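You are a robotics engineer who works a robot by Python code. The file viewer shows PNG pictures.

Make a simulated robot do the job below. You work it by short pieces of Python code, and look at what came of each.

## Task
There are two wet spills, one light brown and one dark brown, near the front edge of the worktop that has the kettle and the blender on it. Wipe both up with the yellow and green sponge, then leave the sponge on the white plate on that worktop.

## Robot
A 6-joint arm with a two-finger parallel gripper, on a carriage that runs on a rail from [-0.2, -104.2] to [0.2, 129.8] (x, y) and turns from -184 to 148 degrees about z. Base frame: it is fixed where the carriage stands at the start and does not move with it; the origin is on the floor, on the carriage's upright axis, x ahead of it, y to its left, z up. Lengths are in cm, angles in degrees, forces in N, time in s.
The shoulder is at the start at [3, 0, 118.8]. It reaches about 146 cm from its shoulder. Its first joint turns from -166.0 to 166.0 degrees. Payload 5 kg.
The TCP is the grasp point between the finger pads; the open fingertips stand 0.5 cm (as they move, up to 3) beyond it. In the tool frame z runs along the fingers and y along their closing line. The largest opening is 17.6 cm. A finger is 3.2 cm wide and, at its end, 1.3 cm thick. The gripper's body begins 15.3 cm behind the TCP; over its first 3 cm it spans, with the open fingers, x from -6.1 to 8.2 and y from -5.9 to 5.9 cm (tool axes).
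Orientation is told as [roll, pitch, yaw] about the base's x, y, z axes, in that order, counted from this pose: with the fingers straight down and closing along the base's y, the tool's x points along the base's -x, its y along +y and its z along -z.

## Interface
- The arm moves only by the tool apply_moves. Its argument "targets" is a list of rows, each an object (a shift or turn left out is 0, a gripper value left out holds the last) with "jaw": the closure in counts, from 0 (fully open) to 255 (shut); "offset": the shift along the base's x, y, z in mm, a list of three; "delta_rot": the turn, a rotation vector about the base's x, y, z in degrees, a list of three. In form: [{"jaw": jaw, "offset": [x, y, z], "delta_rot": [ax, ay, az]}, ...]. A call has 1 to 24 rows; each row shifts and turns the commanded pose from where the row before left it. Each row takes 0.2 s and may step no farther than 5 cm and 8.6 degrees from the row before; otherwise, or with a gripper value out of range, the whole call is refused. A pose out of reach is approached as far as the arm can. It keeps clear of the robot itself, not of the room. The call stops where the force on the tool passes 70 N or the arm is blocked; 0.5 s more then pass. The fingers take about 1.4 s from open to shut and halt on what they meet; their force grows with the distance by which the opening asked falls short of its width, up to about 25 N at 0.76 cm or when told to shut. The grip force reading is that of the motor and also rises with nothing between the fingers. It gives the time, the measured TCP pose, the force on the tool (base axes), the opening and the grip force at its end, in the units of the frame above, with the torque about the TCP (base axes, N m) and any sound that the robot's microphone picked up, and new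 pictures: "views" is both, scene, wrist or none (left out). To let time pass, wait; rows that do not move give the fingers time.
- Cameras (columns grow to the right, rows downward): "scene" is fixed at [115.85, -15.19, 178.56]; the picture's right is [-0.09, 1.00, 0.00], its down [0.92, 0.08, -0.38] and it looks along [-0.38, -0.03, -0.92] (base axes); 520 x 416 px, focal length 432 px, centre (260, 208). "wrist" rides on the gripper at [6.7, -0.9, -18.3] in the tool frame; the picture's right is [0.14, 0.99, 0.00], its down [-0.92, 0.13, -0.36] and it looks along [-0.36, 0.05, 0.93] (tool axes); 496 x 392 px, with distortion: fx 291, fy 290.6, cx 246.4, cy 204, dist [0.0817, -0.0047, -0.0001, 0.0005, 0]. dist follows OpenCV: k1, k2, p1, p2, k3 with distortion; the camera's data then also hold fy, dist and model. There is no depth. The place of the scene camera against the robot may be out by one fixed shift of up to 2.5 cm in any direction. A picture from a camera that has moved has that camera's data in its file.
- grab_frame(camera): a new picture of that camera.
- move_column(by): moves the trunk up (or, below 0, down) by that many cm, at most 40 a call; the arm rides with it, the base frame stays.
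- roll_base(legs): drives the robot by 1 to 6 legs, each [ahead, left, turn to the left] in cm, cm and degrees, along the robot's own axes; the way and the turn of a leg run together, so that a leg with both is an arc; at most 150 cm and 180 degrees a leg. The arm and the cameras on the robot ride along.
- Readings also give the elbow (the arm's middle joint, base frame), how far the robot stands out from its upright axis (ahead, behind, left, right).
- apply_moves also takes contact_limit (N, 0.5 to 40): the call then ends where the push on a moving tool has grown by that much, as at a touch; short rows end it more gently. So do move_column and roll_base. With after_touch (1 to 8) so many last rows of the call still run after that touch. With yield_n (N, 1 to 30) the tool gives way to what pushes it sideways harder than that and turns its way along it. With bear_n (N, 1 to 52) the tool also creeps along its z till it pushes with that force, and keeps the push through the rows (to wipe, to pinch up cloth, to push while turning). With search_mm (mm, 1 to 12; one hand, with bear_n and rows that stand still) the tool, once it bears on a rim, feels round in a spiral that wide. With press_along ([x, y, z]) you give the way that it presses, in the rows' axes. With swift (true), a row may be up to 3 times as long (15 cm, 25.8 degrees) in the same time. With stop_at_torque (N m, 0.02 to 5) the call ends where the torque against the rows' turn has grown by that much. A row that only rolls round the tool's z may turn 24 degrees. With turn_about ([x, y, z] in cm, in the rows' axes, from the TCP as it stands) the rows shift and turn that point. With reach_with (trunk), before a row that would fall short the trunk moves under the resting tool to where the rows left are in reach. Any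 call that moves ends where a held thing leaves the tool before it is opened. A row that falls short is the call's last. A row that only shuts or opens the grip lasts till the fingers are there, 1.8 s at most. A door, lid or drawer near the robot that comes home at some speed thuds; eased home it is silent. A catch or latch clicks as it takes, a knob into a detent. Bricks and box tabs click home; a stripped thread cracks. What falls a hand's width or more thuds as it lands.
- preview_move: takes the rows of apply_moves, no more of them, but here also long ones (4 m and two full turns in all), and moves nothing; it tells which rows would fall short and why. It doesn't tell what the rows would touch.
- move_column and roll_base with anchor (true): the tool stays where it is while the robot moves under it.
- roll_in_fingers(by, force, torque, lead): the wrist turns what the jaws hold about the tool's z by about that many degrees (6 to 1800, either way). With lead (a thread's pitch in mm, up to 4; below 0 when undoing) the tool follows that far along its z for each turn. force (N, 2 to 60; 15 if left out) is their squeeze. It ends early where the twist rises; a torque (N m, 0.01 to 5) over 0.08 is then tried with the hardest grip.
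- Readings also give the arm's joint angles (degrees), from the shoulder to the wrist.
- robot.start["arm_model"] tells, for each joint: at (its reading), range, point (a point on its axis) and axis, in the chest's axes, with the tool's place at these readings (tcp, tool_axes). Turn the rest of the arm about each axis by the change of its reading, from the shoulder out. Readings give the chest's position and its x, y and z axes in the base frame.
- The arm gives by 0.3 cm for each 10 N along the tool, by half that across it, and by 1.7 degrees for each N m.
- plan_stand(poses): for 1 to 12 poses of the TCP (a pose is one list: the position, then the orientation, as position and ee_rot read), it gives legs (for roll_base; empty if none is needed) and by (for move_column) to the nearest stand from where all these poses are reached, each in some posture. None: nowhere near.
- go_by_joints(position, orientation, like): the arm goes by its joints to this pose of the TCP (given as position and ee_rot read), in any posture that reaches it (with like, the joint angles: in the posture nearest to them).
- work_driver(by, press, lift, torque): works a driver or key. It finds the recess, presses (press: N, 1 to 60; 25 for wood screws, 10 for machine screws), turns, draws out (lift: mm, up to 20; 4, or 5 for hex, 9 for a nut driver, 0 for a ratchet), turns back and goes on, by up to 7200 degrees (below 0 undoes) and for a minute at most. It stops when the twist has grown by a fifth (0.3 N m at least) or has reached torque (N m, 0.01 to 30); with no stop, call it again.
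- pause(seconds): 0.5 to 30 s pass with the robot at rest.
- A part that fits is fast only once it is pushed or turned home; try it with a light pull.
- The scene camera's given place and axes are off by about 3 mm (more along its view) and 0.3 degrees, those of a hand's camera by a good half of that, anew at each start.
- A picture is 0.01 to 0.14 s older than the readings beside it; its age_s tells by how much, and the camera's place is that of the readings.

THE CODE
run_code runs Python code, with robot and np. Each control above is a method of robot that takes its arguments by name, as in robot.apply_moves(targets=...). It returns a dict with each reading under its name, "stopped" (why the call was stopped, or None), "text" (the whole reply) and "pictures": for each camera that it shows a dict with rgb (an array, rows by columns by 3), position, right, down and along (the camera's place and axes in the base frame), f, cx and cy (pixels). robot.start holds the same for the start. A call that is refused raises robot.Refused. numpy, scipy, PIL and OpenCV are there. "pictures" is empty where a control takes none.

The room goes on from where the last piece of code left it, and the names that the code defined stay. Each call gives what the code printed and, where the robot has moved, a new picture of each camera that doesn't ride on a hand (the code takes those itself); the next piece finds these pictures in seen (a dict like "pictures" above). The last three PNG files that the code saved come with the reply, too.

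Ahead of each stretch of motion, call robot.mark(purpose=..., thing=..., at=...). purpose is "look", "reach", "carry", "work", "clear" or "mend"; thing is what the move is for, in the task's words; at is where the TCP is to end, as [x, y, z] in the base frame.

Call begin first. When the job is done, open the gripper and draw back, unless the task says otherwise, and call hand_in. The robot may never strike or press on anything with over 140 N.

Request:
begin()

```text
The code runs in /workdir/runs/start0.
t: 0.0
position: [59.62, -31.11, 114.1]
ee_rot: [0.0, 0.0, 0.0]
wrist_force: [-0.5, 0.3, 0.4]
moment: [0.02, -0.03, -0.02]
finger_gap: 17.63
grip_force: 0.0
joint angles: [28.8, 21.7, 0.0, 113.3, 0.0, 45.0, -28.8]
elbow: [27.58, -13.53, 177.45]
trunk travel left (down, up): [-15.5, 19.5]
robot x, y, heading: [0.19, -0.06, -0.0]
stands out: [66.7, 24.7, 152.8, 127.3]
chest position: [0.03, -0.04, 118.74]
chest axes: [[1.0, 0.0, 0.0], [0.0, 1.0, 0.0], [0.0, 0.0, 1.0]]
at 0 s; pictures: scene
```

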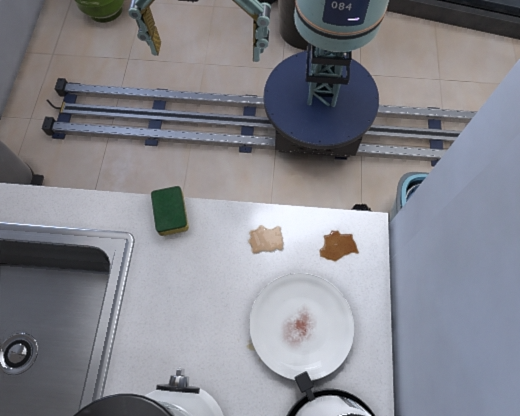

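```python
import numpy as np, cv2
from PIL import Image
print({k:v for k,v in robot.start.items() if k not in('pictures',)})
s=robot.grab_frame(camera='scene'); w=robot.grab_frame(camera='wrist')
S=s['pictures']['scene']; W=w['pictures']['wrist']
print({k:v for k,v in S.items() if k!='rgb'}); print({k:v for k,v in W.items() if k!='rgb'})
Image.fromarray(S['rgb']).resize((1560,1248),Image.LANCZOS).save('s.png')
Image.fromarray(W['rgb']).resize((1488,1176),Image.LANCZOS).save('w.png')
```

```text
{'stopped': None, 'text': 't: 0.0\nposition: [59.62, -31.11, 114.1]\nee_rot: [0.0, 0.0, 0.0]\nwrist_force: [-0.5, 0.3, 0.4]\nmoment: [0.02, -0.03, -0.02]\nfinger_gap: 17.63\ngrip_force: 0.0\njoint angles: [28.8, 21.7, 0.0, 113.3, 0.0, 45.0, -28.8]\nelbow: [27.58, -13.53, 177.45]\ntrunk travel left (down, up): [-15.5, 19.5]\nrobot x, y, heading: [0.19, -0.06, -0.0]\nstands out: [66.7, 24.7, 152.8, 127.3]\nchest position: [0.03, -0.04, 118.74]\nchest axes: [[1.0, 0.0, 0.0], [0.0, 1.0, 0.0], [0.0, 0.0, 1.0]]', 't': 0.0, 'position': [59.62, -31.11, 114.1], 'ee_rot': [0.0, 0.0, 0.0], 'wrist_force': [-0.5, 0.3, 0.4], 'moment': [0.02, -0.03, -0.02], 'finger_gap': 17.63, 'grip_force': 0.0, 'joint angles': [28.8, 21.7, 0.0, 113.3, 0.0, 45.0, -28.8], 'elbow': [27.58, -13.53, 177.45], 'trunk travel left (down, up)': [-15.5, 19.5], 'robot x, y, heading': [0.19, -0.06, -0.0], 'stands out': [66.7, 24.7, 152.8, 127.3], 'chest position': [0.03, -0.04, 118.74], 'chest axes': [[1.0, 0.0, 0.0], [0.0, 1.0, 0.0], [0.0, 0.0, 1.0]], 'arm_model': {'at': [28.83, 21.68, 0.0, 113.35, -0.01, 44.98, -28.83], 'range': [[-164.0, 164.0], [-84.0, 118.0], [0.0, 0.0], [2.0, 147.0], [-164.0, 164.0], [-115.0, 115.0], [-172.0, 172.0]], 'point': [[3.0, 0.0, -17.8], [3.0, 0.0, 0.0], [9.31, -3.47, 18.11], [27.68, -13.59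, 58.7], [39.79, -20.26, 51.24], [59.6, -31.16, 28.61], [59.6, -31.16, 21.61]], 'axis': [[0.0, 0.0, -1.0], [0.4823, 0.876, 0.0], [0.0, 0.0, 0.0], [0.4823, 0.876, 0.0], [0.6192, -0.3409, -0.7074], [0.4822, 0.8761, -0.0001], [0.0, -0.0001, -1.0]], 'slides': [False, False, False, False, False, False, False], 'tcp': [59.6, -31.16, -4.69], 'tool_axes': [[-1.0, 0.0, 0.0], [0.0, 1.0, -0.0001], [0.0, -0.0001, -1.0]]}}
{'position': array([115.85, -15.19, 178.56]), 'right': array([-0.0878,  0.9961,  0.    ]), 'down': array([ 0.9195,  0.081 , -0.3847]), 'along': array([-0.3833, -0.0338, -0.923 ]), 'f': 431.7, 'cx': 260.0, 'cy': 208.0, 'age_s': 0.117}
{'position': array([ 52.84, -32.11, 132.49]), 'right': array([-1.383e-01,  9.904e-01, -9.000e-04]), 'down': array([0.9229, 0.1291, 0.3629]), 'along': array([ 0.3595,  0.0493, -0.9318]), 'f': 291.0, 'cx': 246.4, 'cy': 204.0, 'fy': 290.6, 'dist': array([ 0.0817, -0.0047, -0.0001,  0.0005,  0.    ]), 'model': 'radial', 'age_s': 0.043}
at 0 s; pictures: s.png, w.png
```

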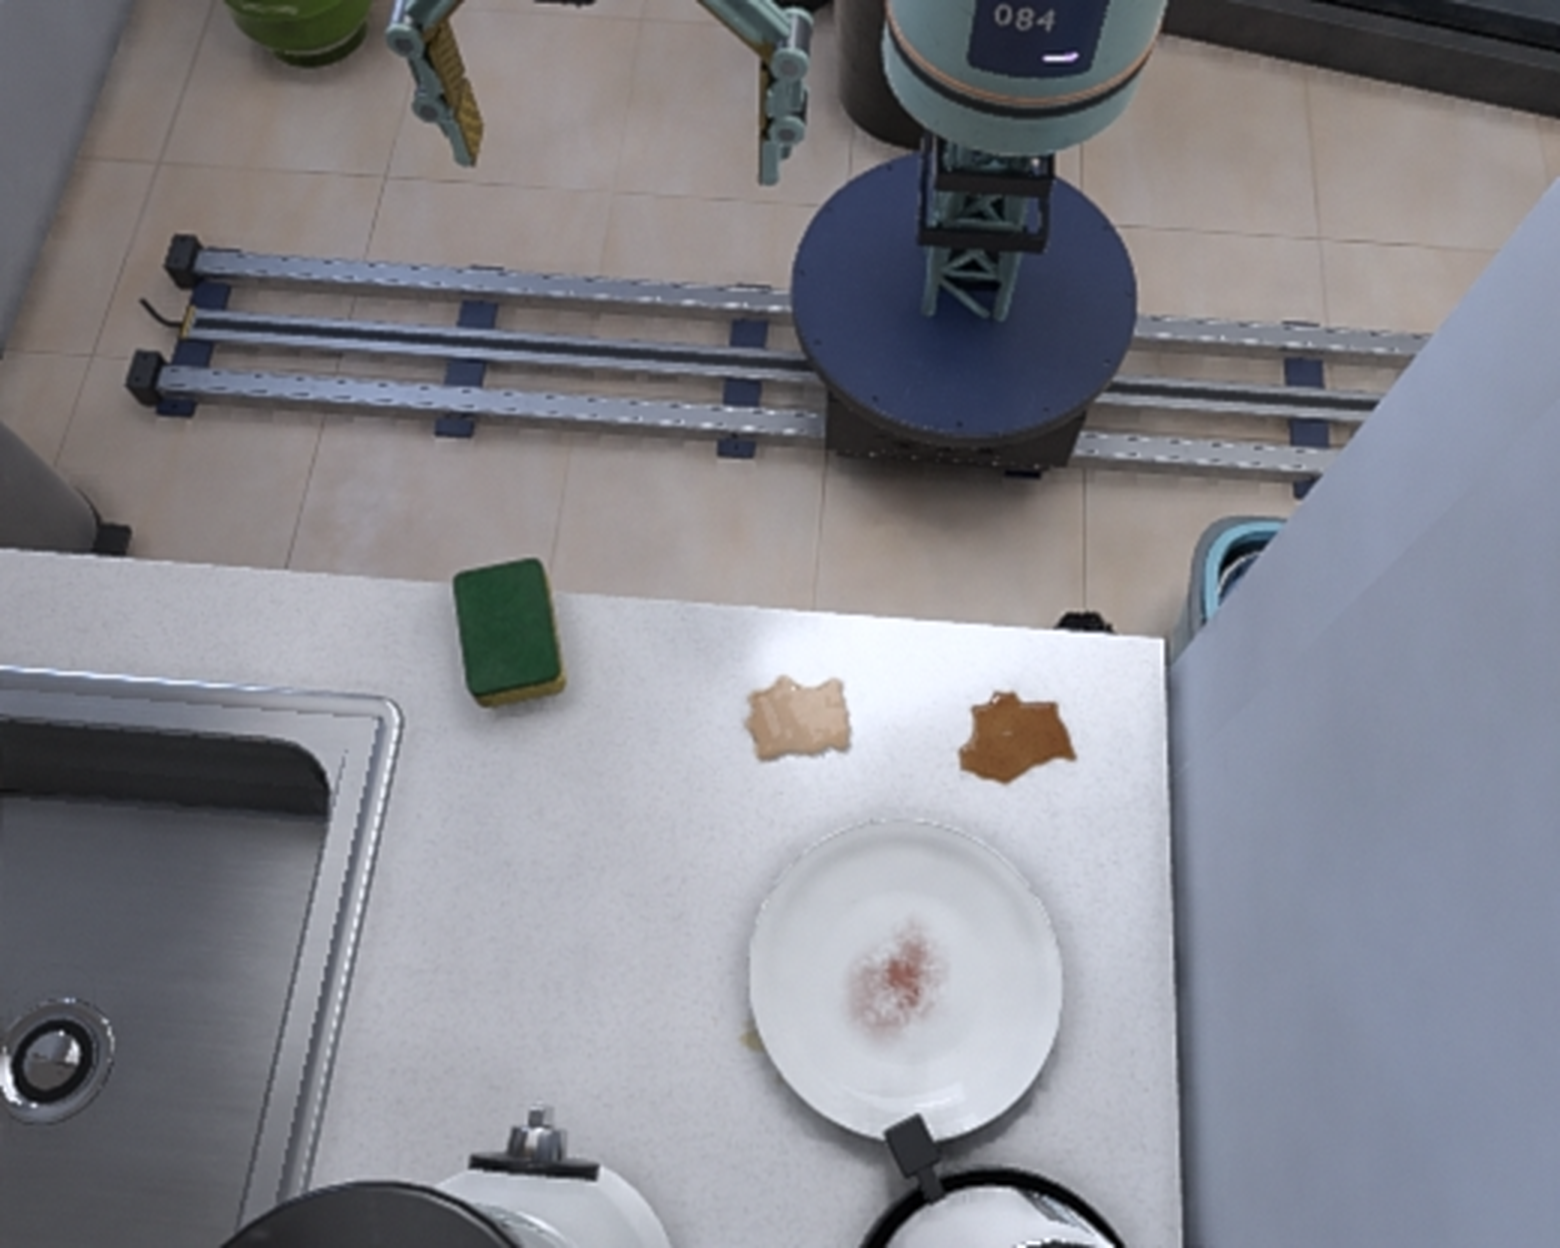

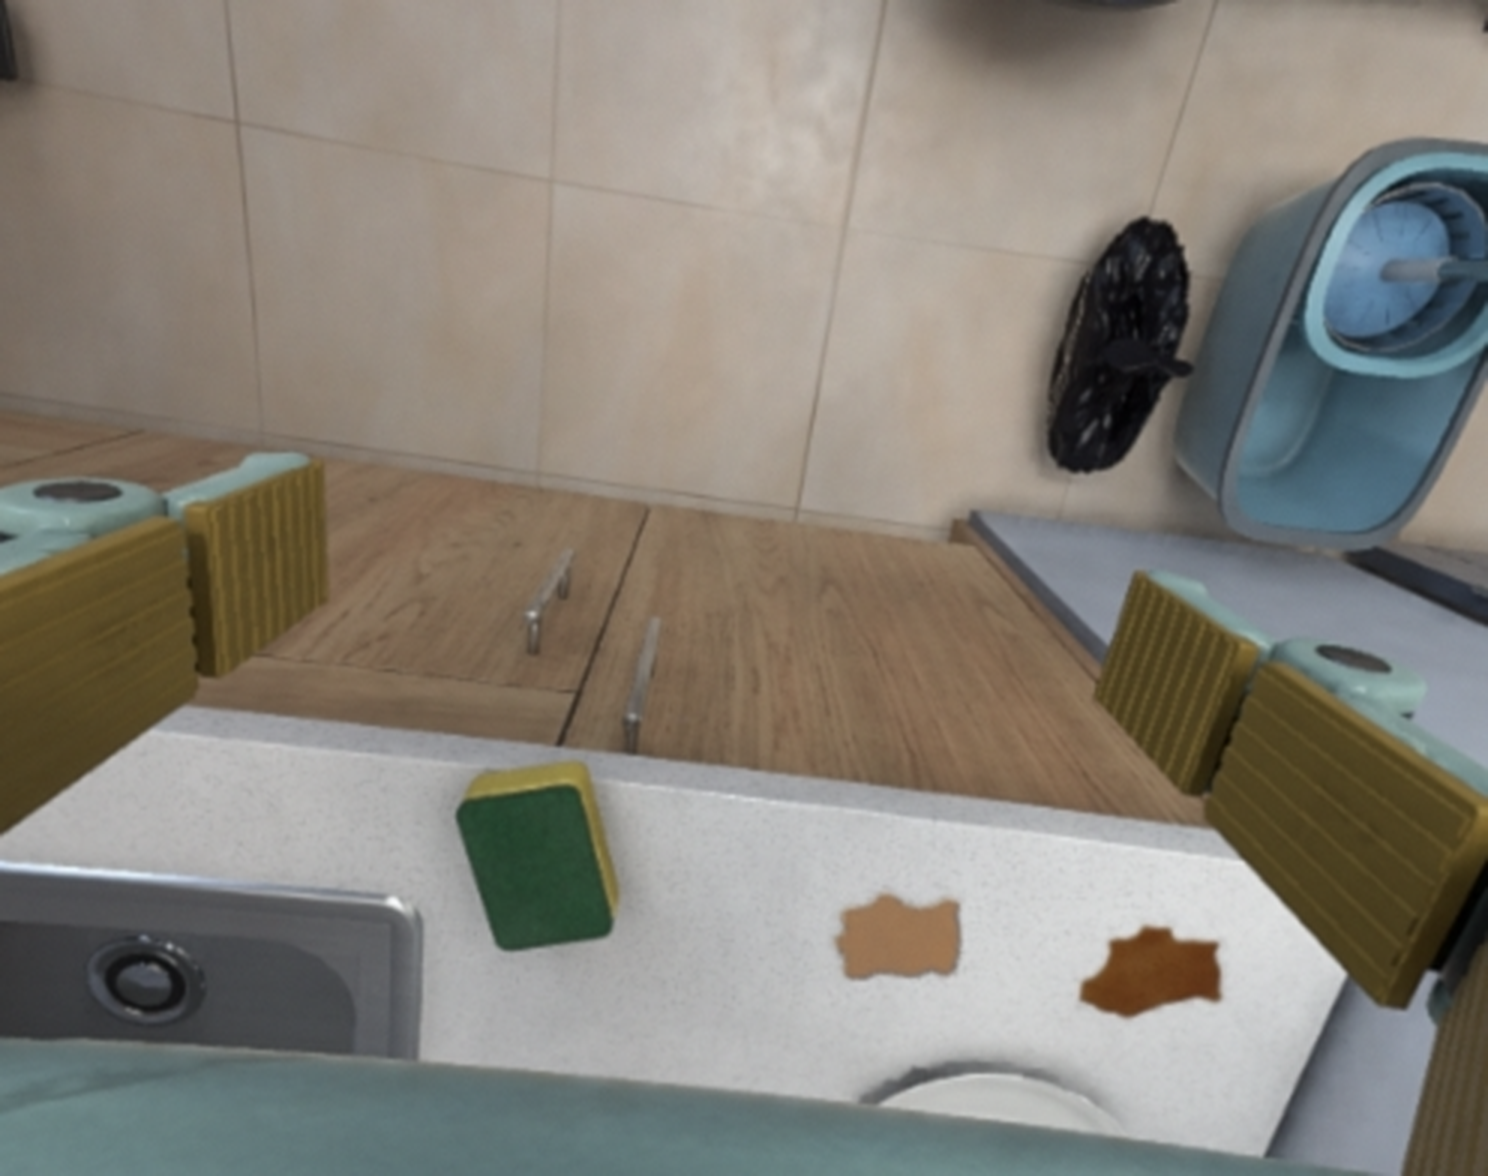

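```python
def ray(C,u,v):
    if 'dist' in C:
        K=np.array([[C['f'],0,C['cx']],[0,C['fy'],C['cy']],[0,0,1]])
        x,y=cv2.undistortPoints(np.array([[[u,v]]],float),K,np.array(C['dist']))[0,0]
    else:
        x=(u-C['cx'])/C['f'];y=(v-C['cy'])/C['f']
    d=np.array(C['along'])+x*np.array(C['right'])+y*np.array(C['down'])
    return np.array(C['position'],float),d/np.linalg.norm(d)
def onz(C,u,v,z):
    o,d=ray(C,u,v);return o+d*(z-o[2])/d[2]
def proj(C,P):
    q=np.array(P,float)-C['position'];x,y,z=q@C['right'],q@C['down'],q@C['along'];x/=z;y/=z
    if 'dist' in C:
        k=C['dist'];r=x*x+y*y;m=1+k[0]*r+k[1]*r*r
        x,y=x*m+2*k[2]*x*y+k[3]*(r+2*x*x),y*m+k[2]*(r+2*y*y)+2*k[3]*x*y
    return np.array([C['cx']+C['f']*x,C['cy']+C.get('fy',C['f'])*y])
def tri(rs):
    A=np.zeros((3,3));b=np.zeros(3)
    for o,d in rs:
        M=np.eye(3)-np.outer(d,d);A+=M;b+=M@o
    p=np.linalg.solve(A,b)
    return p,[round(float(np.linalg.norm(np.cross(p-o,d))),2) for o,d in rs]
def crop(C,x0,y0,x1,y1,k,name,grid=10):
    im=cv2.resize(np.ascontiguousarray(C['rgb'][y0:y1,x0:x1]),None,fx=k,fy=k,interpolation=cv2.INTER_CUBIC)
    for x in range((x0//grid+1)*grid,x1,grid):
        X=int((x-x0+.5)*k);cv2.line(im,(X,0),(X,8),(255,0,0),1);cv2.putText(im,str(x),(X-12,20),0,.35,(255,0,0),1)
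    for y in range((y0//grid+1)*grid,y1,grid):
        Y=int((y-y0+.5)*k);cv2.line(im,(0,Y),(8,Y),(255,0,0),1);cv2.putText(im,str(y),(10,Y+4),0,.35,(255,0,0),1)
    Image.fromarray(im).save(name)
np.set_printoptions(precision=2,suppress=True)
f=lambda p:((p[0]+.5)/3-.5,(p[1]+.5)/3-.5)
M={'l_tr':((840,680),(958,900)),'l_bl':((760,759),(848,978)),'l_br':((850,748),(955,972)),'d_br':((1076,758),(1220,998)),'d_b':((1005,783),(1128,1017)),'d_bl':((961,765),(1081,995)),'d_tr':((1056,704),(1219,940)),
'sp_tl':((453,574),(457,803)),'sp_tr':((541,557),(577,783)),'sp_br':((560,677),(614,934)),'sp_bl':((472,698),(497,952))}
for k,(a,b) in M.items(): print(k,*tri([ray(S,*f(a)),ray(W,*f(b))]))
for sy in(-1,1):
  for dx in(-1.6,1.6):
    for t in (8.8,10.1):
      P=[59.62+dx,-31.11+sy*t,113.6];print(P,proj(S,P)*3+1,proj(W,P)*3+1)
crop(S,110,0,290,80,8,'a.png');crop(S,135,170,400,290,6,'b.png');crop(W,135,235,430,350,5,'c.png')
```

```text
l_tr [ 83.96 -14.55  91.74] [0.8, 0.8]
l_bl [ 90.25 -19.72  91.84] [0.82, 0.82]
l_br [ 88.96 -13.57  91.74] [0.86, 0.86]
d_br [88.45  2.1  91.54] [1.0, 1.0]
d_b [90.64 -2.77 91.65] [0.95, 0.95]
d_bl [89.56 -5.83 91.59] [0.93, 0.93]
d_tr [84.52  0.78 91.44] [0.93, 0.93]
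sp_tl [ 79.24 -42.25  94.98] [0.41, 0.41]
sp_tr [ 77.36 -36.37  94.87] [0.53, 0.53]
sp_br [ 86.33 -33.67  94.86] [0.58, 0.58]
sp_bl [ 88.29 -39.59  94.8 ] [0.71, 0.71]
[58.019999999999996, -39.91, 113.6] [475.86 153.75] [348.11 469.72]
[58.019999999999996, -41.21, 113.6] [455.82 152.35] [284.27 460.6 ]
[61.22, -39.91, 113.6] [466.83 193.3 ] [351.86 607.37]
[61.22, -41.21, 113.6] [446.49 191.86] [291.94 599.92]
[58.019999999999996, -22.31, 113.6] [749.32 172.76] [1141.19  577.  ]
[58.019999999999996, -21.009999999999998, 113.6] [769.68 174.18] [1199.23  584.42]
[61.22, -22.31, 113.6] [744.36 212.89] [1099.8   702.86]
[61.22, -21.009999999999998, 113.6] [765.02 214.35] [1154.39  710.02]
at 0 s; pictures: a.png, b.png, c.png
```

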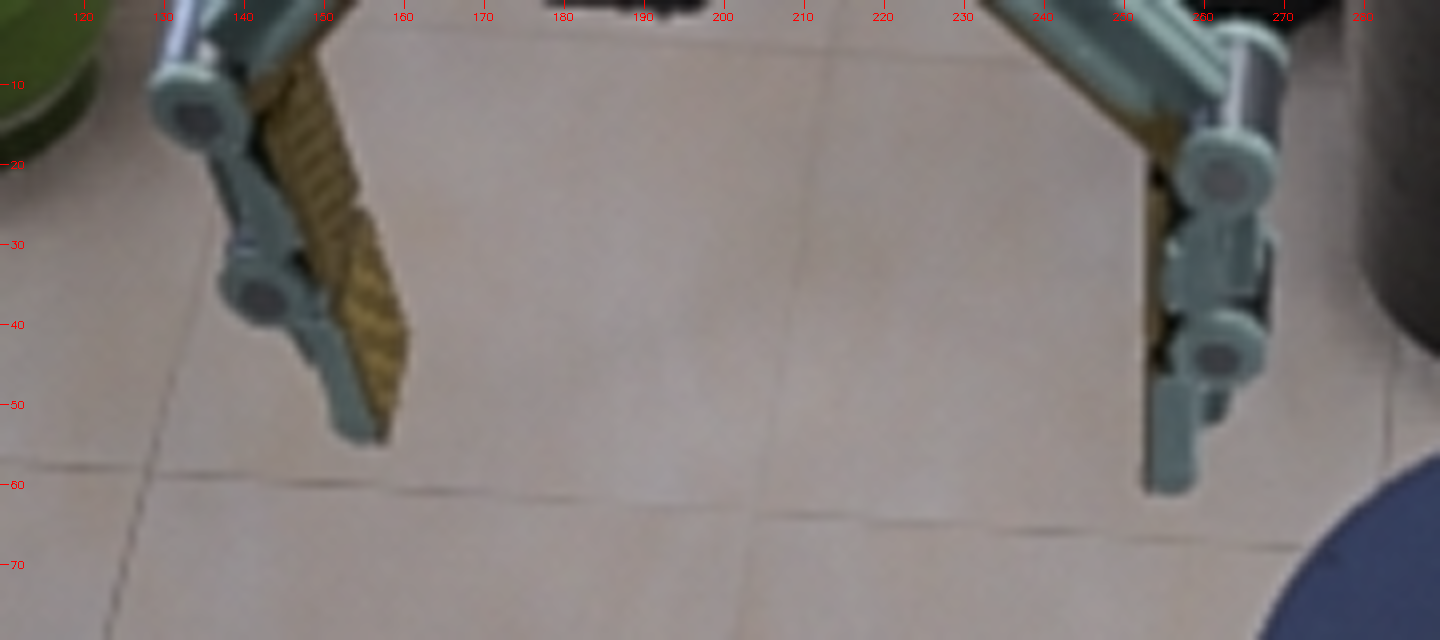

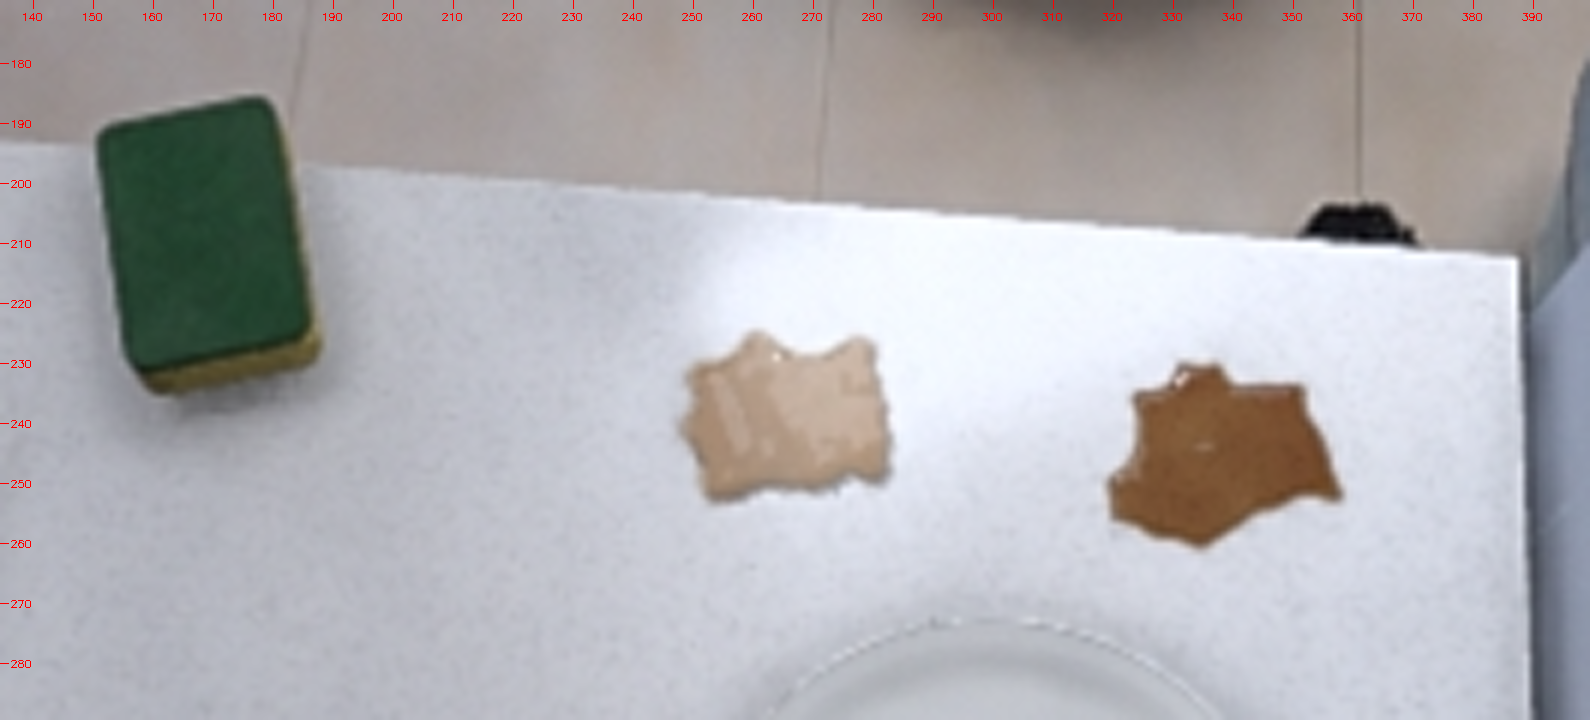

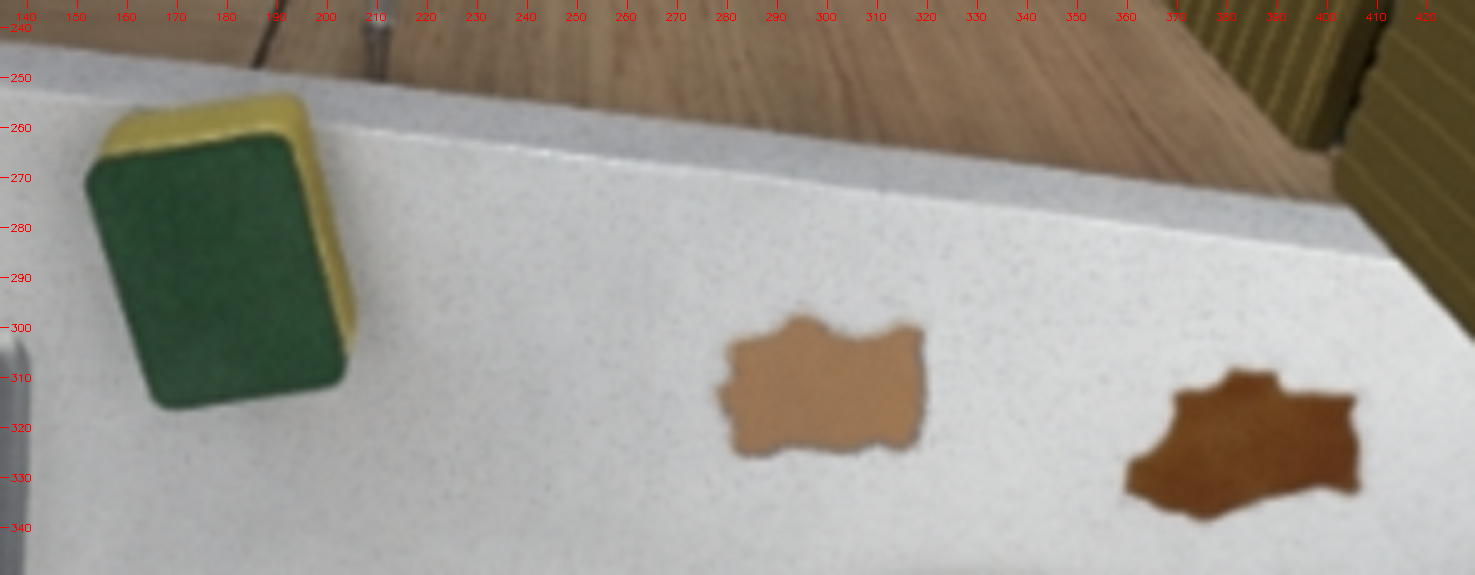

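```python
from scipy.optimize import least_squares
pairs=[((280,226),(318.7,299.5)),((253,253),(282,325.5)),((282.6,249.5),(318,323.5)),((358.3,252.6),(406.7,332.8)),((335,260.8),(376,338.8)),((320,255.5),(360,332.5)),((351.6,234),(406,313.5)),((260.5,224.5),(295,297.3)),((323.6,235.3),(369.7,313.3)),
((151,191),(152.5,268)),((179.3,186),(191.6,262)),((186,225.2),(203.2,310.5)),((157.2,231),(166,315.6))]
tips=[([61.22,-39.91,113.6],(158,55)),([58.02,-39.91,113.6],(161,41)),([61.22,-22.31,113.6],(252.5,61.3))]
def sh(C,d): D=dict(C);D['position']=np.array(C['position'])+d;return D
def res(d):
    C=sh(S,d);r=[]
    for a,b in pairs:
        p,_=tri([ray(C,*a),ray(W,*b)]);r+=list(proj(C,p)-a)+list(proj(W,p)-b)
    r=[x*.5 for x in r]
    for P,a in tips:r+=list(proj(C,P)-a)
    return np.r_[r,d*.5]
o=least_squares(res,np.zeros(3));dS=o.x;print(dS,o.fun)
C=sh(S,dS)
for a,b in pairs: print(*tri([ray(C,*a),ray(W,*b)]))
```

```text
[ 0.41 -1.09 -2.18] [-0.33  0.07  0.41 -0.02 -0.54  0.07  0.61 -0.03 -0.23  0.04  0.26 -0.
 -0.17  0.05  0.23  0.01 -0.26  0.08  0.33  0.01 -0.27  0.07  0.33  0.01
 -0.11  0.03  0.16  0.   -0.36  0.06  0.44 -0.02 -0.35  0.11  0.47  0.
 -0.48 -0.1   0.68 -0.05 -0.37 -0.05  0.49 -0.03 -0.64 -0.04  0.79 -0.08
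 -1.01 -0.14  1.27 -0.15  0.88 -0.41  0.9   0.24  1.12 -0.1   0.21 -0.55
 -1.09]
[ 84.6  -14.98  91.06] [0.14, 0.14]
[ 91.01 -20.17  91.14] [0.22, 0.22]
[ 89.68 -14.05  91.07] [0.09, 0.09]
[89.01  1.48 91.16] [0.07, 0.07]
[91.2  -3.29 91.22] [0.11, 0.11]
[90.33 -6.36 91.18] [0.11, 0.11]
[85.05  0.12 91.09] [0.05, 0.05]
[ 84.67 -19.11  91.18] [0.15, 0.15]
[85.94 -5.8  91.2 ] [0.15, 0.15]
[ 80.15 -42.7   93.91] [0.2, 0.2]
[ 78.42 -36.94  93.76] [0.15, 0.15]
[ 87.15 -34.23  93.96] [0.26, 0.26]
[ 88.87 -39.99  93.97] [0.4, 0.4]
at 0 s; pictures: none, as the robot has not moved
```

```python
def top(C,z,x0,x1,y0,y1,k,name=None):
    xs=np.arange(x0,x1,1/k);ys=np.arange(y0,y1,1/k)
    X,Y=np.meshgrid(xs,ys,indexing='ij');P=np.stack([X,Y,np.full_like(X,z)],-1)
    uv=proj(C,P.reshape(-1,3)).reshape(2,*X.shape).astype(np.float32)
    im=cv2.remap(np.ascontiguousarray(C['rgb']),uv[0],uv[1],cv2.INTER_CUBIC);raw=im.copy()
    if name:
        ov=im.copy()
        for x in range(int(np.ceil(x0/5))*5,int(x1),5):
            cv2.line(ov,(0,int((x-x0)*k)),(im.shape[1],int((x-x0)*k)),(255,0,0),1)
        for y in range(int(np.ceil(y0/5))*5,int(y1),5):
            cv2.line(ov,(int((y-y0)*k),0),(int((y-y0)*k),im.shape[0]),(255,0,0),1)
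        im=cv2.addWeighted(im,.7,ov,.3,0)
        for x in range(int(np.ceil(x0/5))*5,int(x1),5):cv2.putText(im,str(x),(2,int((x-x0)*k)),0,.45,(255,0,0),1)
        for y in range(int(np.ceil(y0/5))*5,int(y1),5):cv2.putText(im,str(y),(int((y-y0)*k),14),0,.45,(255,0,0),1)
        Image.fromarray(im).save(name)
    return raw
S0=sh(S,dS);W0=W
top(S0,91.1,72,122,-50,15,20,'a.png');top(W,94,72,100,-50,-25,30,'b.png');top(S0,94,72,100,-50,-25,30,'c.png')
print('corner',onz(S0,387.5,212.5,91.1),onz(S0,394,410,91.1))
print('fridge floor',onz(W,970/3,512/3,0),onz(W,970/3,512/3,5),onz(W,1350/3,552/3,5))
for z in (60,80,91,100,120,140):print(z,onz(S0,390,222,z),onz(S0,519,61,z))
print(onz(W,1345/3,975/3,91.1),onz(W,1268/3,1155/3,91.1))
```

```text
corner [79.5   7.75 91.1 ] [117.79   7.94  91.1 ]
fridge floor [82.52  7.99  0.  ] [81.4   6.47  5.  ] [80.17 62.34  5.  ]
60 [69.   17.16 60.  ] [ 6.19 62.52 60.  ]
80 [77.12 11.41 80.  ] [25.1  48.97 80.  ]
91 [81.59  8.25 91.  ] [35.51 41.53 91.  ]
100 [ 85.24   5.66 100.  ] [ 44.02  35.43 100.  ]
120 [ 93.36  -0.08 120.  ] [ 62.94  21.89 120.  ]
140 [101.49  -5.83 140.  ] [ 81.85   8.35 140.  ]
[86.18  7.61 91.1 ] [100.45   7.94  91.1 ]
at 0 s; pictures: a.png, b.png, c.png
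```

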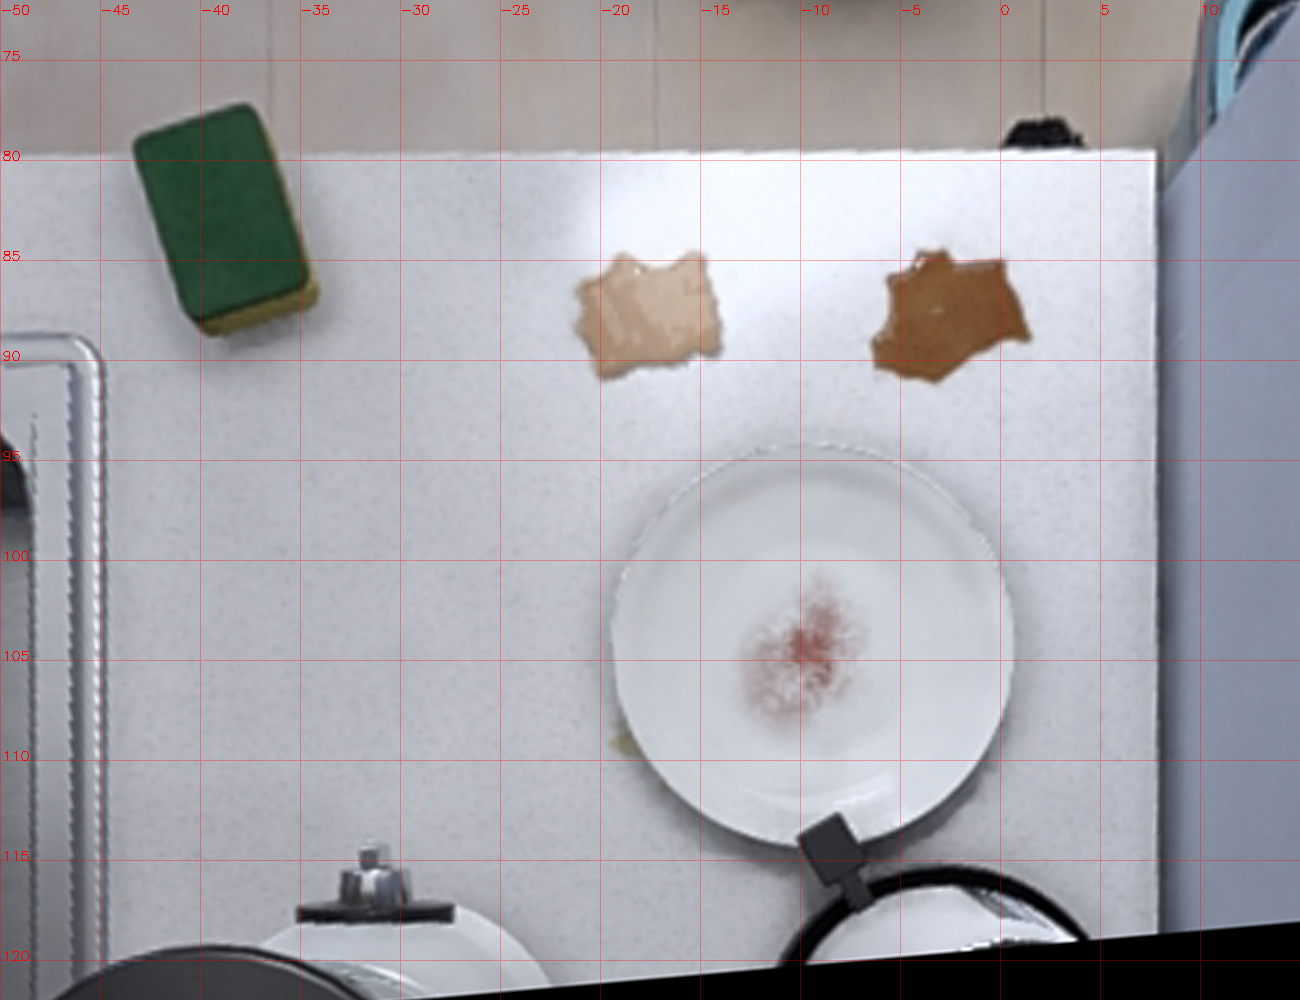

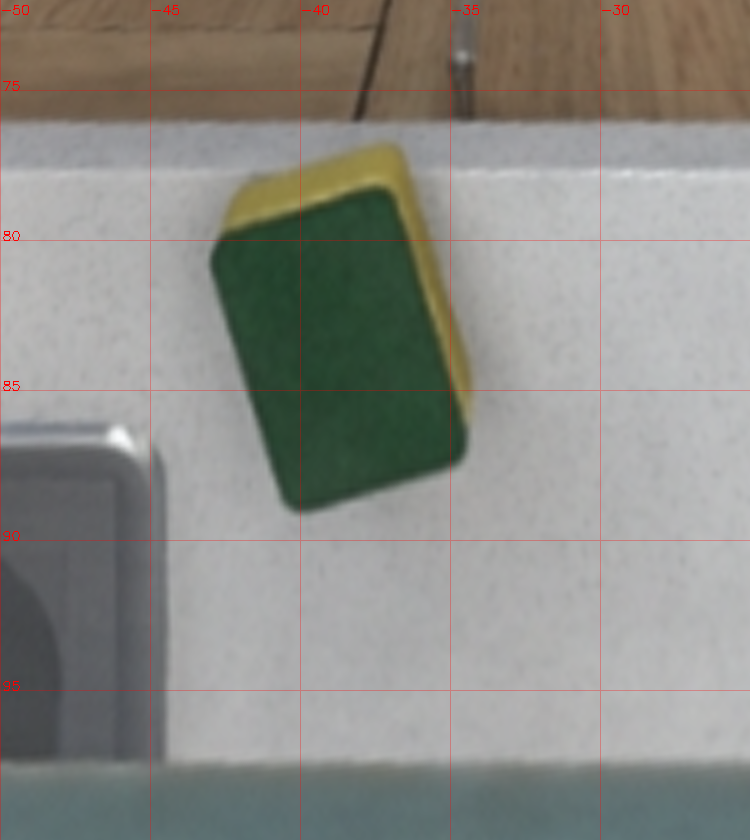

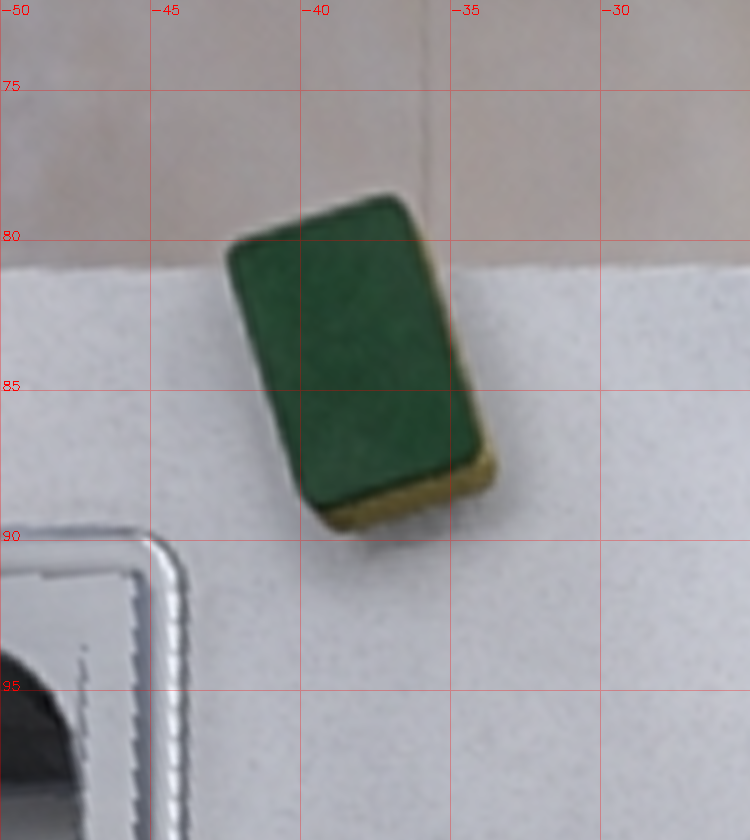

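```python
from scipy.spatial.transform import Rotation as Rot
last=robot.start
def rows_to(p,rot=None,jaw=None,n=None,frm=None,vmax=4.0):
    frm=frm or last
    d=np.array(p,float)-frm['position']
    rv=np.zeros(3) if rot is None else (Rot.from_euler('xyz',rot,degrees=True)*Rot.from_euler('xyz',frm['ee_rot'],degrees=True).inv()).as_rotvec(degrees=True)
    n=n or max(3,int(np.ceil(1.57*max(np.linalg.norm(d)/vmax,np.linalg.norm(rv)/7))))
    s=np.diff((1-np.cos(np.linspace(0,np.pi,n+1)))/2)
    R=[{'offset':(d*10*a).tolist(),'delta_rot':(rv*a).tolist()} for a in s]
    if jaw is not None:
        for r in R:r['jaw']=jaw
    return R
def run(R,**k):
    global last
    last=robot.apply_moves(targets=R,**k);print(last['text'].split('trunk travel')[0],'stopped:',last['stopped']);return last
def big(C,name,k=3):Image.fromarray(C['rgb']).resize((C['rgb'].shape[1]*k,C['rgb'].shape[0]*k),Image.LANCZOS).save(name)
print(robot.preview_move(targets=[{'offset':[239,-75,-100],'delta_rot':[0,0,17]},{'offset':[0,0,-90]},{'offset':[42,370,0],'delta_rot':[0,0,-17]},{'offset':[170,-80,60]},{'offset':[0,0,-60]}])['text'])
robot.mark(purpose='reach',thing='yellow and green sponge',at=[83.5,-38.6,102])
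r=run(rows_to([83.5,-38.6,102],[0,0,17],jaw=120),views='both')
W1=r['pictures']['wrist'];S1=sh(r['pictures']['scene'],dS);big(W1,'w.png');big(S1,'s.png');top(W1,94,72,100,-50,-25,30,'b.png')
```

```text
every row is in reach
t: 2.6
position: [83.69, -38.67, 101.82]
ee_rot: [0.4, 0.4, 16.8]
wrist_force: [0.3, 0.4, -0.3]
moment: [0.05, -0.01, 0.01]
finger_gap: 9.34
grip_force: 0.2
joint angles: [25.6, 46.0, 0.0, 82.1, -0.1, 52.4, -42.3]
elbow: [47.9, -21.69, 160.35]
joints allow a turn about the tool's z of: [210.0, -130.0]
 stopped: None
at 3 s; pictures: scene, w.png, s.png, b.png
```

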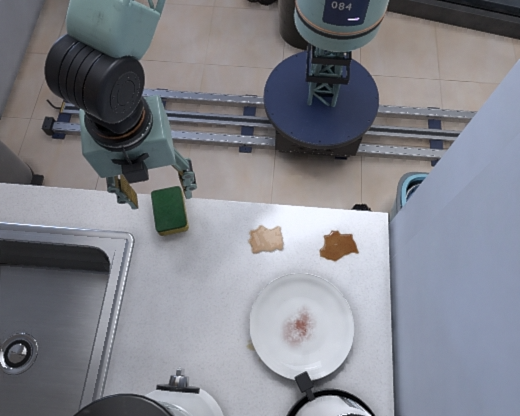

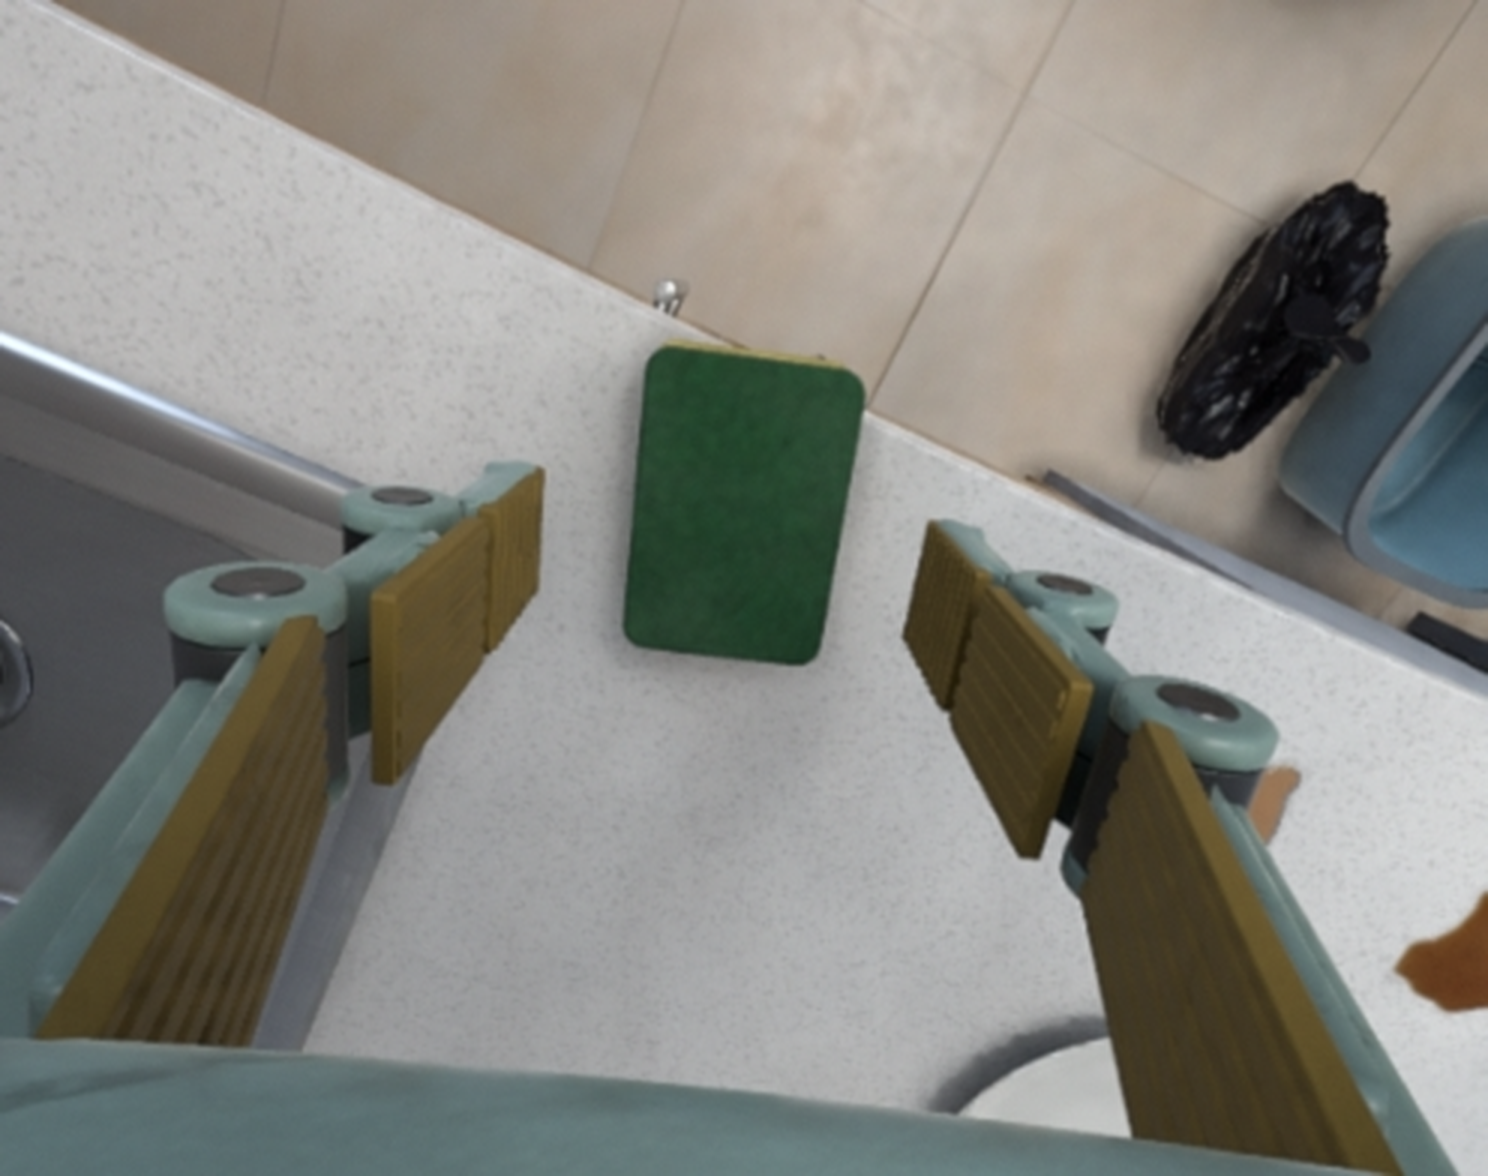

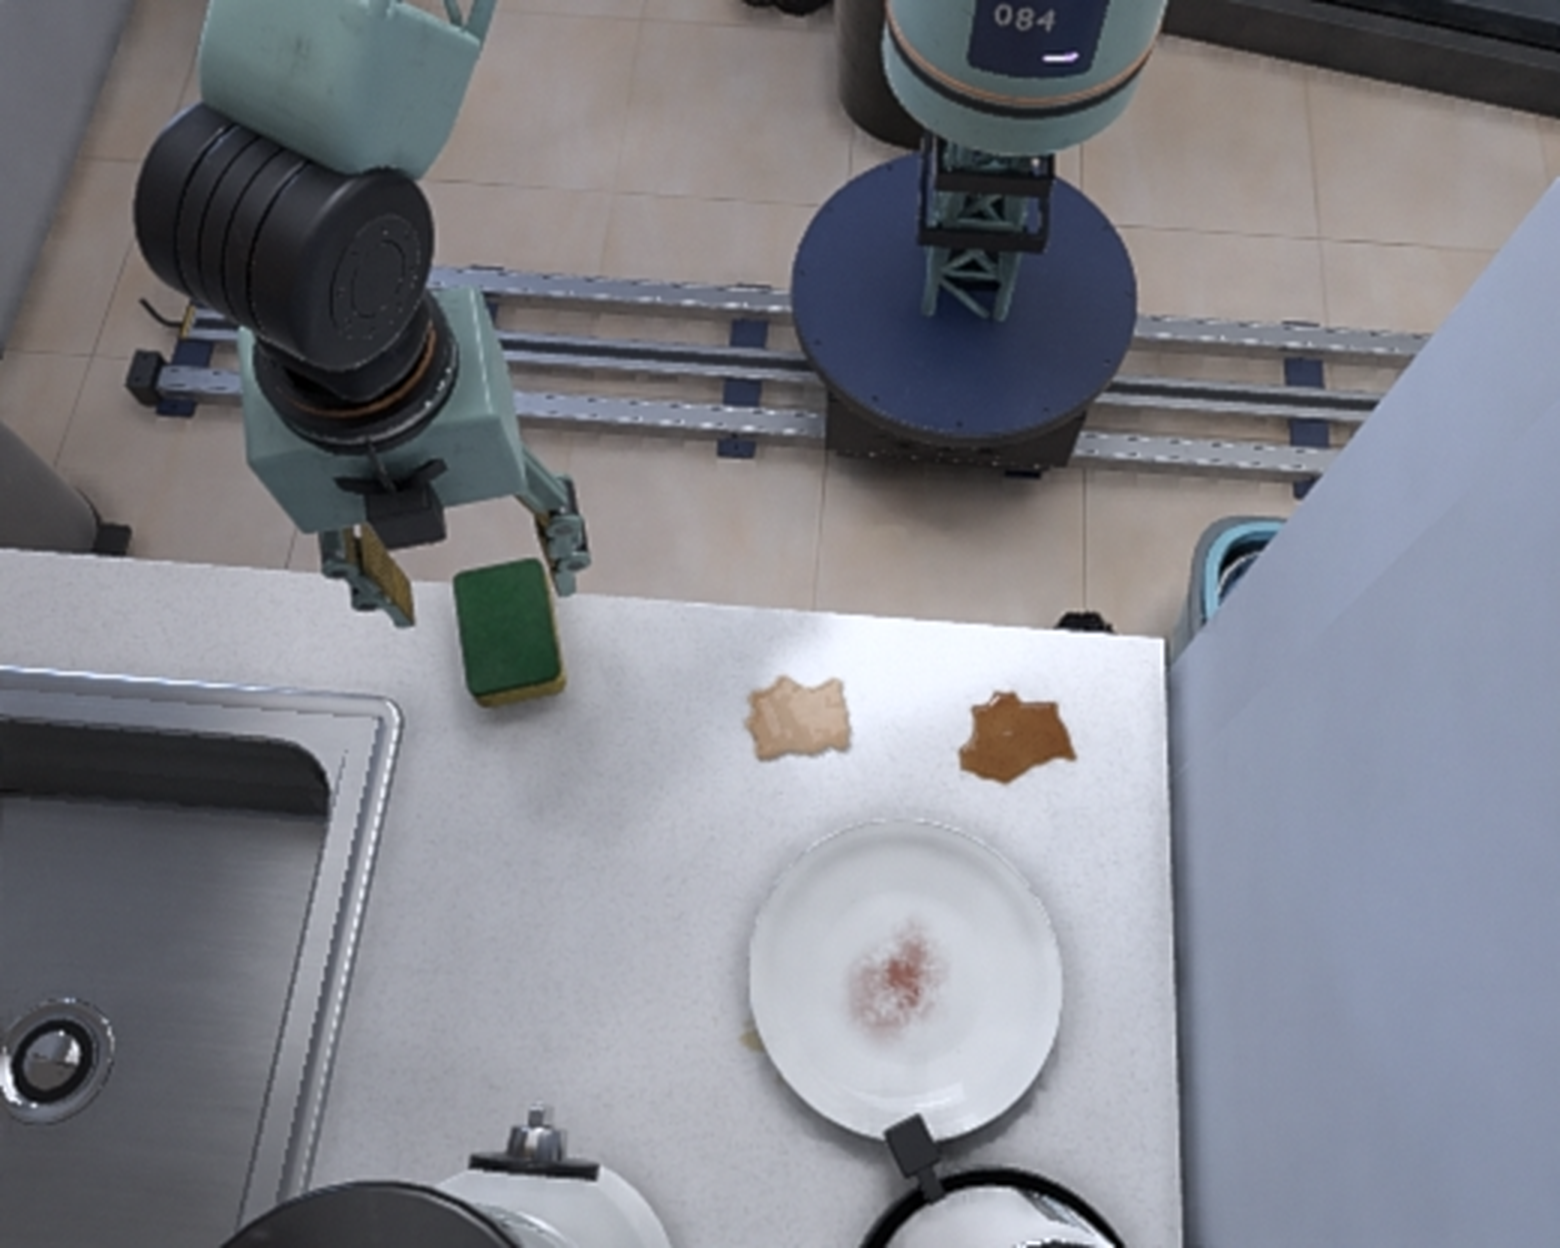

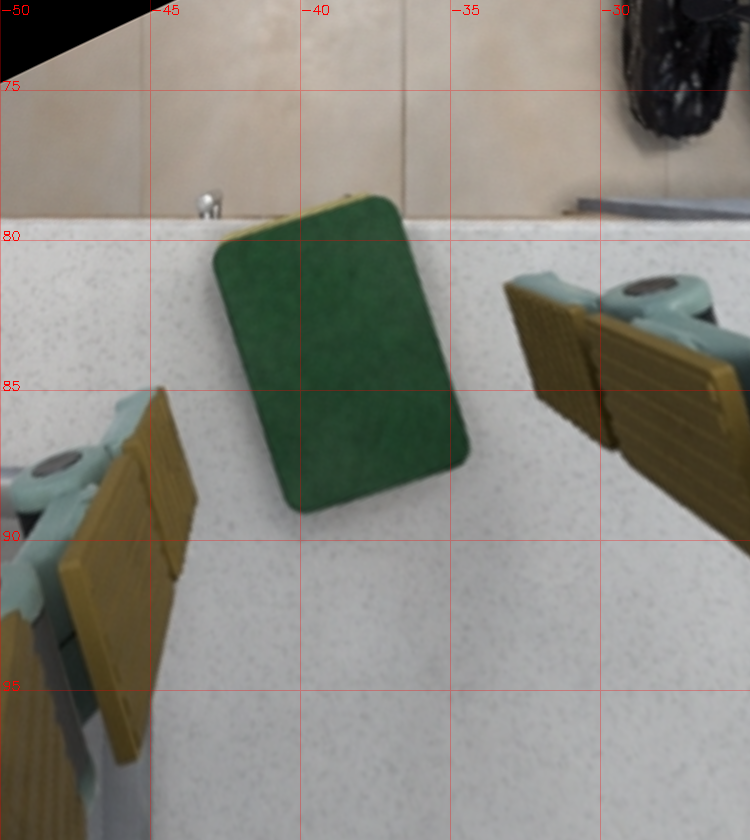

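```python
W1=robot.grab_frame(camera='wrist')['pictures']['wrist']
for dz in (2,2.5,3):
    z=101.82-dz
    P=[onz(W1,*f(p),z) for p in [(543,469),(540,590),(930,521),(904,636)]]
    print(dz,np.linalg.norm(P[0]-P[2]),np.linalg.norm(P[1]-P[3]),np.linalg.norm(P[0]-P[1]),np.mean(P,0))
for dz in (0,.5,1):
    z=114.1-dz
    P=[onz(W0,*f(p),z) for p in [(324,462),(326,597),(1135,572),(1095,697)]]
    print(dz,np.linalg.norm(P[0]-P[2]),np.linalg.norm(P[1]-P[3]),np.linalg.norm(P[0]-P[1]),np.mean(P,0))
print(tri([ray(W1,*f((540,590))),ray(S1,*f((414,624)))]),tri([ray(W1,*f((904,636))),ray(S1,*f((559,597)))]))
print(tri([ray(W1,*f((1298,769))),ray(W0,318.7,299.5)]),tri([ray(W1,*f((1396,968))),ray(W0,360,332.5)]))
for z in (90.5,91,91.5):print(z,onz(W1,*f((300,137)),z),onz(W1,*f((1000,476)),z),onz(W0,240,265.3,z),onz(W0,140,253.5,z))
def sponge(C,z):
    im=top(C,z,72,100,-50,-25,20).astype(int)
    m=((im[...,1]>im[...,0]+15)&(im[...,0]<80)).astype(np.uint8)
    c=max(cv2.findContours(m,0,1)[0],key=cv2.contourArea);(u,v),(a,b),t=cv2.minAreaRect(c)
    return np.array([72+v/20,-50+u/20,a/20,b/20,t])
for z in(93.5,94,94.5):print(z,sponge(W0,z),sponge(W1,z))
# arm widths
for p,z in [((375,275),135),((165,185),135),((425,177),139),((203,100),139),((476,288),124),((523,455),124),((248,460),124)]:print(p,onz(S1,*f(p),z))
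```

```text
2 9.268888855248129 9.175527785591774 3.0247993095207724 [ 83.38 -39.03  99.82]
2.5 9.495512054642951 9.399868318246826 3.098755282858687 [ 83.52 -38.96  99.32]
3 9.72213525403776 9.624208850901885 3.1727112561966098 [ 83.67 -38.9   98.82]
0 17.44784250964866 17.530368375854888 3.036208229824396 [ 59.32 -31.47 114.1 ]
0.5 17.922226482178523 18.00699611853719 3.118758752658117 [ 59.49 -31.45 113.6 ]
1 18.3966104547084 18.48362386121949 3.201309275491844 [ 59.67 -31.44 113.1 ]
(array([ 86.3 , -42.85,  99.3 ]), [0.16, 0.16]) (array([ 83.6 , -33.81,  99.16]), [0.15, 0.15])
(array([ 84.77, -15.05,  90.87]), [0.0, 0.0]) (array([90.7 , -6.24, 90.88]), [0.06, 0.06])
90.5 [ 79.67 -54.55  90.5 ] [ 79.62 -30.67  90.5 ] [ 80.16 -29.42  90.5 ] [ 80.08 -45.94  90.5 ]
91 [ 79.63 -54.33  91.  ] [ 79.59 -30.85  91.  ] [ 79.83 -29.46  91.  ] [ 79.76 -45.78  91.  ]
91.5 [ 79.6  -54.11  91.5 ] [ 79.55 -31.04  91.5 ] [ 79.5  -29.49  91.5 ] [ 79.44 -45.61  91.5 ]
93.5 [ 84.1  -38.84   9.61   6.48  72.87] [ 83.92 -38.59   9.61   6.56  72.85]
94 [ 83.7  -38.75   9.49   6.38  72.81] [ 83.8  -38.64   9.43   6.43  72.76]
94.5 [ 83.3  -38.67   9.37   6.3   72.9 ] [ 83.69 -38.7    9.25   6.31  72.84]
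(375, 275) [ 85.73 -34.87 135.  ]
(165, 185) [ 82.11 -44.23 135.  ]
(425, 177) [ 84.21 -32.16 139.  ]
(203, 100) [ 81.33 -41.19 139.  ]
(476, 288) [ 77.95 -34.71 124.  ]
(523, 455) [ 87.05 -30.86 124.  ]
(248, 460) [ 88.43 -43.5  124.  ]
at 3 s; pictures: none, as the robot has not moved
```

```python
robot.mark(purpose='reach',thing='yellow and green sponge',at=[83.8,-38.5,95.0])
r=run(rows_to([83.8,-38.5,95.05],[0,0,17.1],n=5))
r=run([{'jaw':178}],views='both')
W2=r['pictures']['wrist'];S2=sh(r['pictures']['scene'],dS);big(W2,'w.png');crop(S2,100,140,240,260,8,'s.png')
```

```text
t: 4.0
position: [83.72, -38.57, 95.2]
ee_rot: [-0.5, -0.4, 17.4]
wrist_force: [0.1, -0.3, -1.2]
moment: [0.02, 0.05, 0.01]
finger_gap: 9.34
grip_force: 0.1
joint angles: [25.5, 49.1, 0.0, 84.9, 0.0, 45.4, -42.8]
elbow: [49.8, -22.4, 158.02]
joints allow a turn about the tool's z of: [210.0, -130.0]
 stopped: None
t: 4.8
position: [83.66, -38.45, 95.33]
ee_rot: [-0.5, -0.5, 17.4]
wrist_force: [-1.2, -0.4, 1.1]
mean force: [0.32, 0.01, 0.5]
moment: [-0.01, -0.01, 0.0]
finger_gap: 5.5
grip_force: 5.2
joint angles: [25.5, 49.0, 0.0, 85.0, 0.1, 45.4, -42.8]
elbow: [49.91, -22.45, 158.06]
joints allow a turn about the tool's z of: [210.0, -130.0]
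 stopped: None
at 5 s; pictures: scene, w.png, s.png
```

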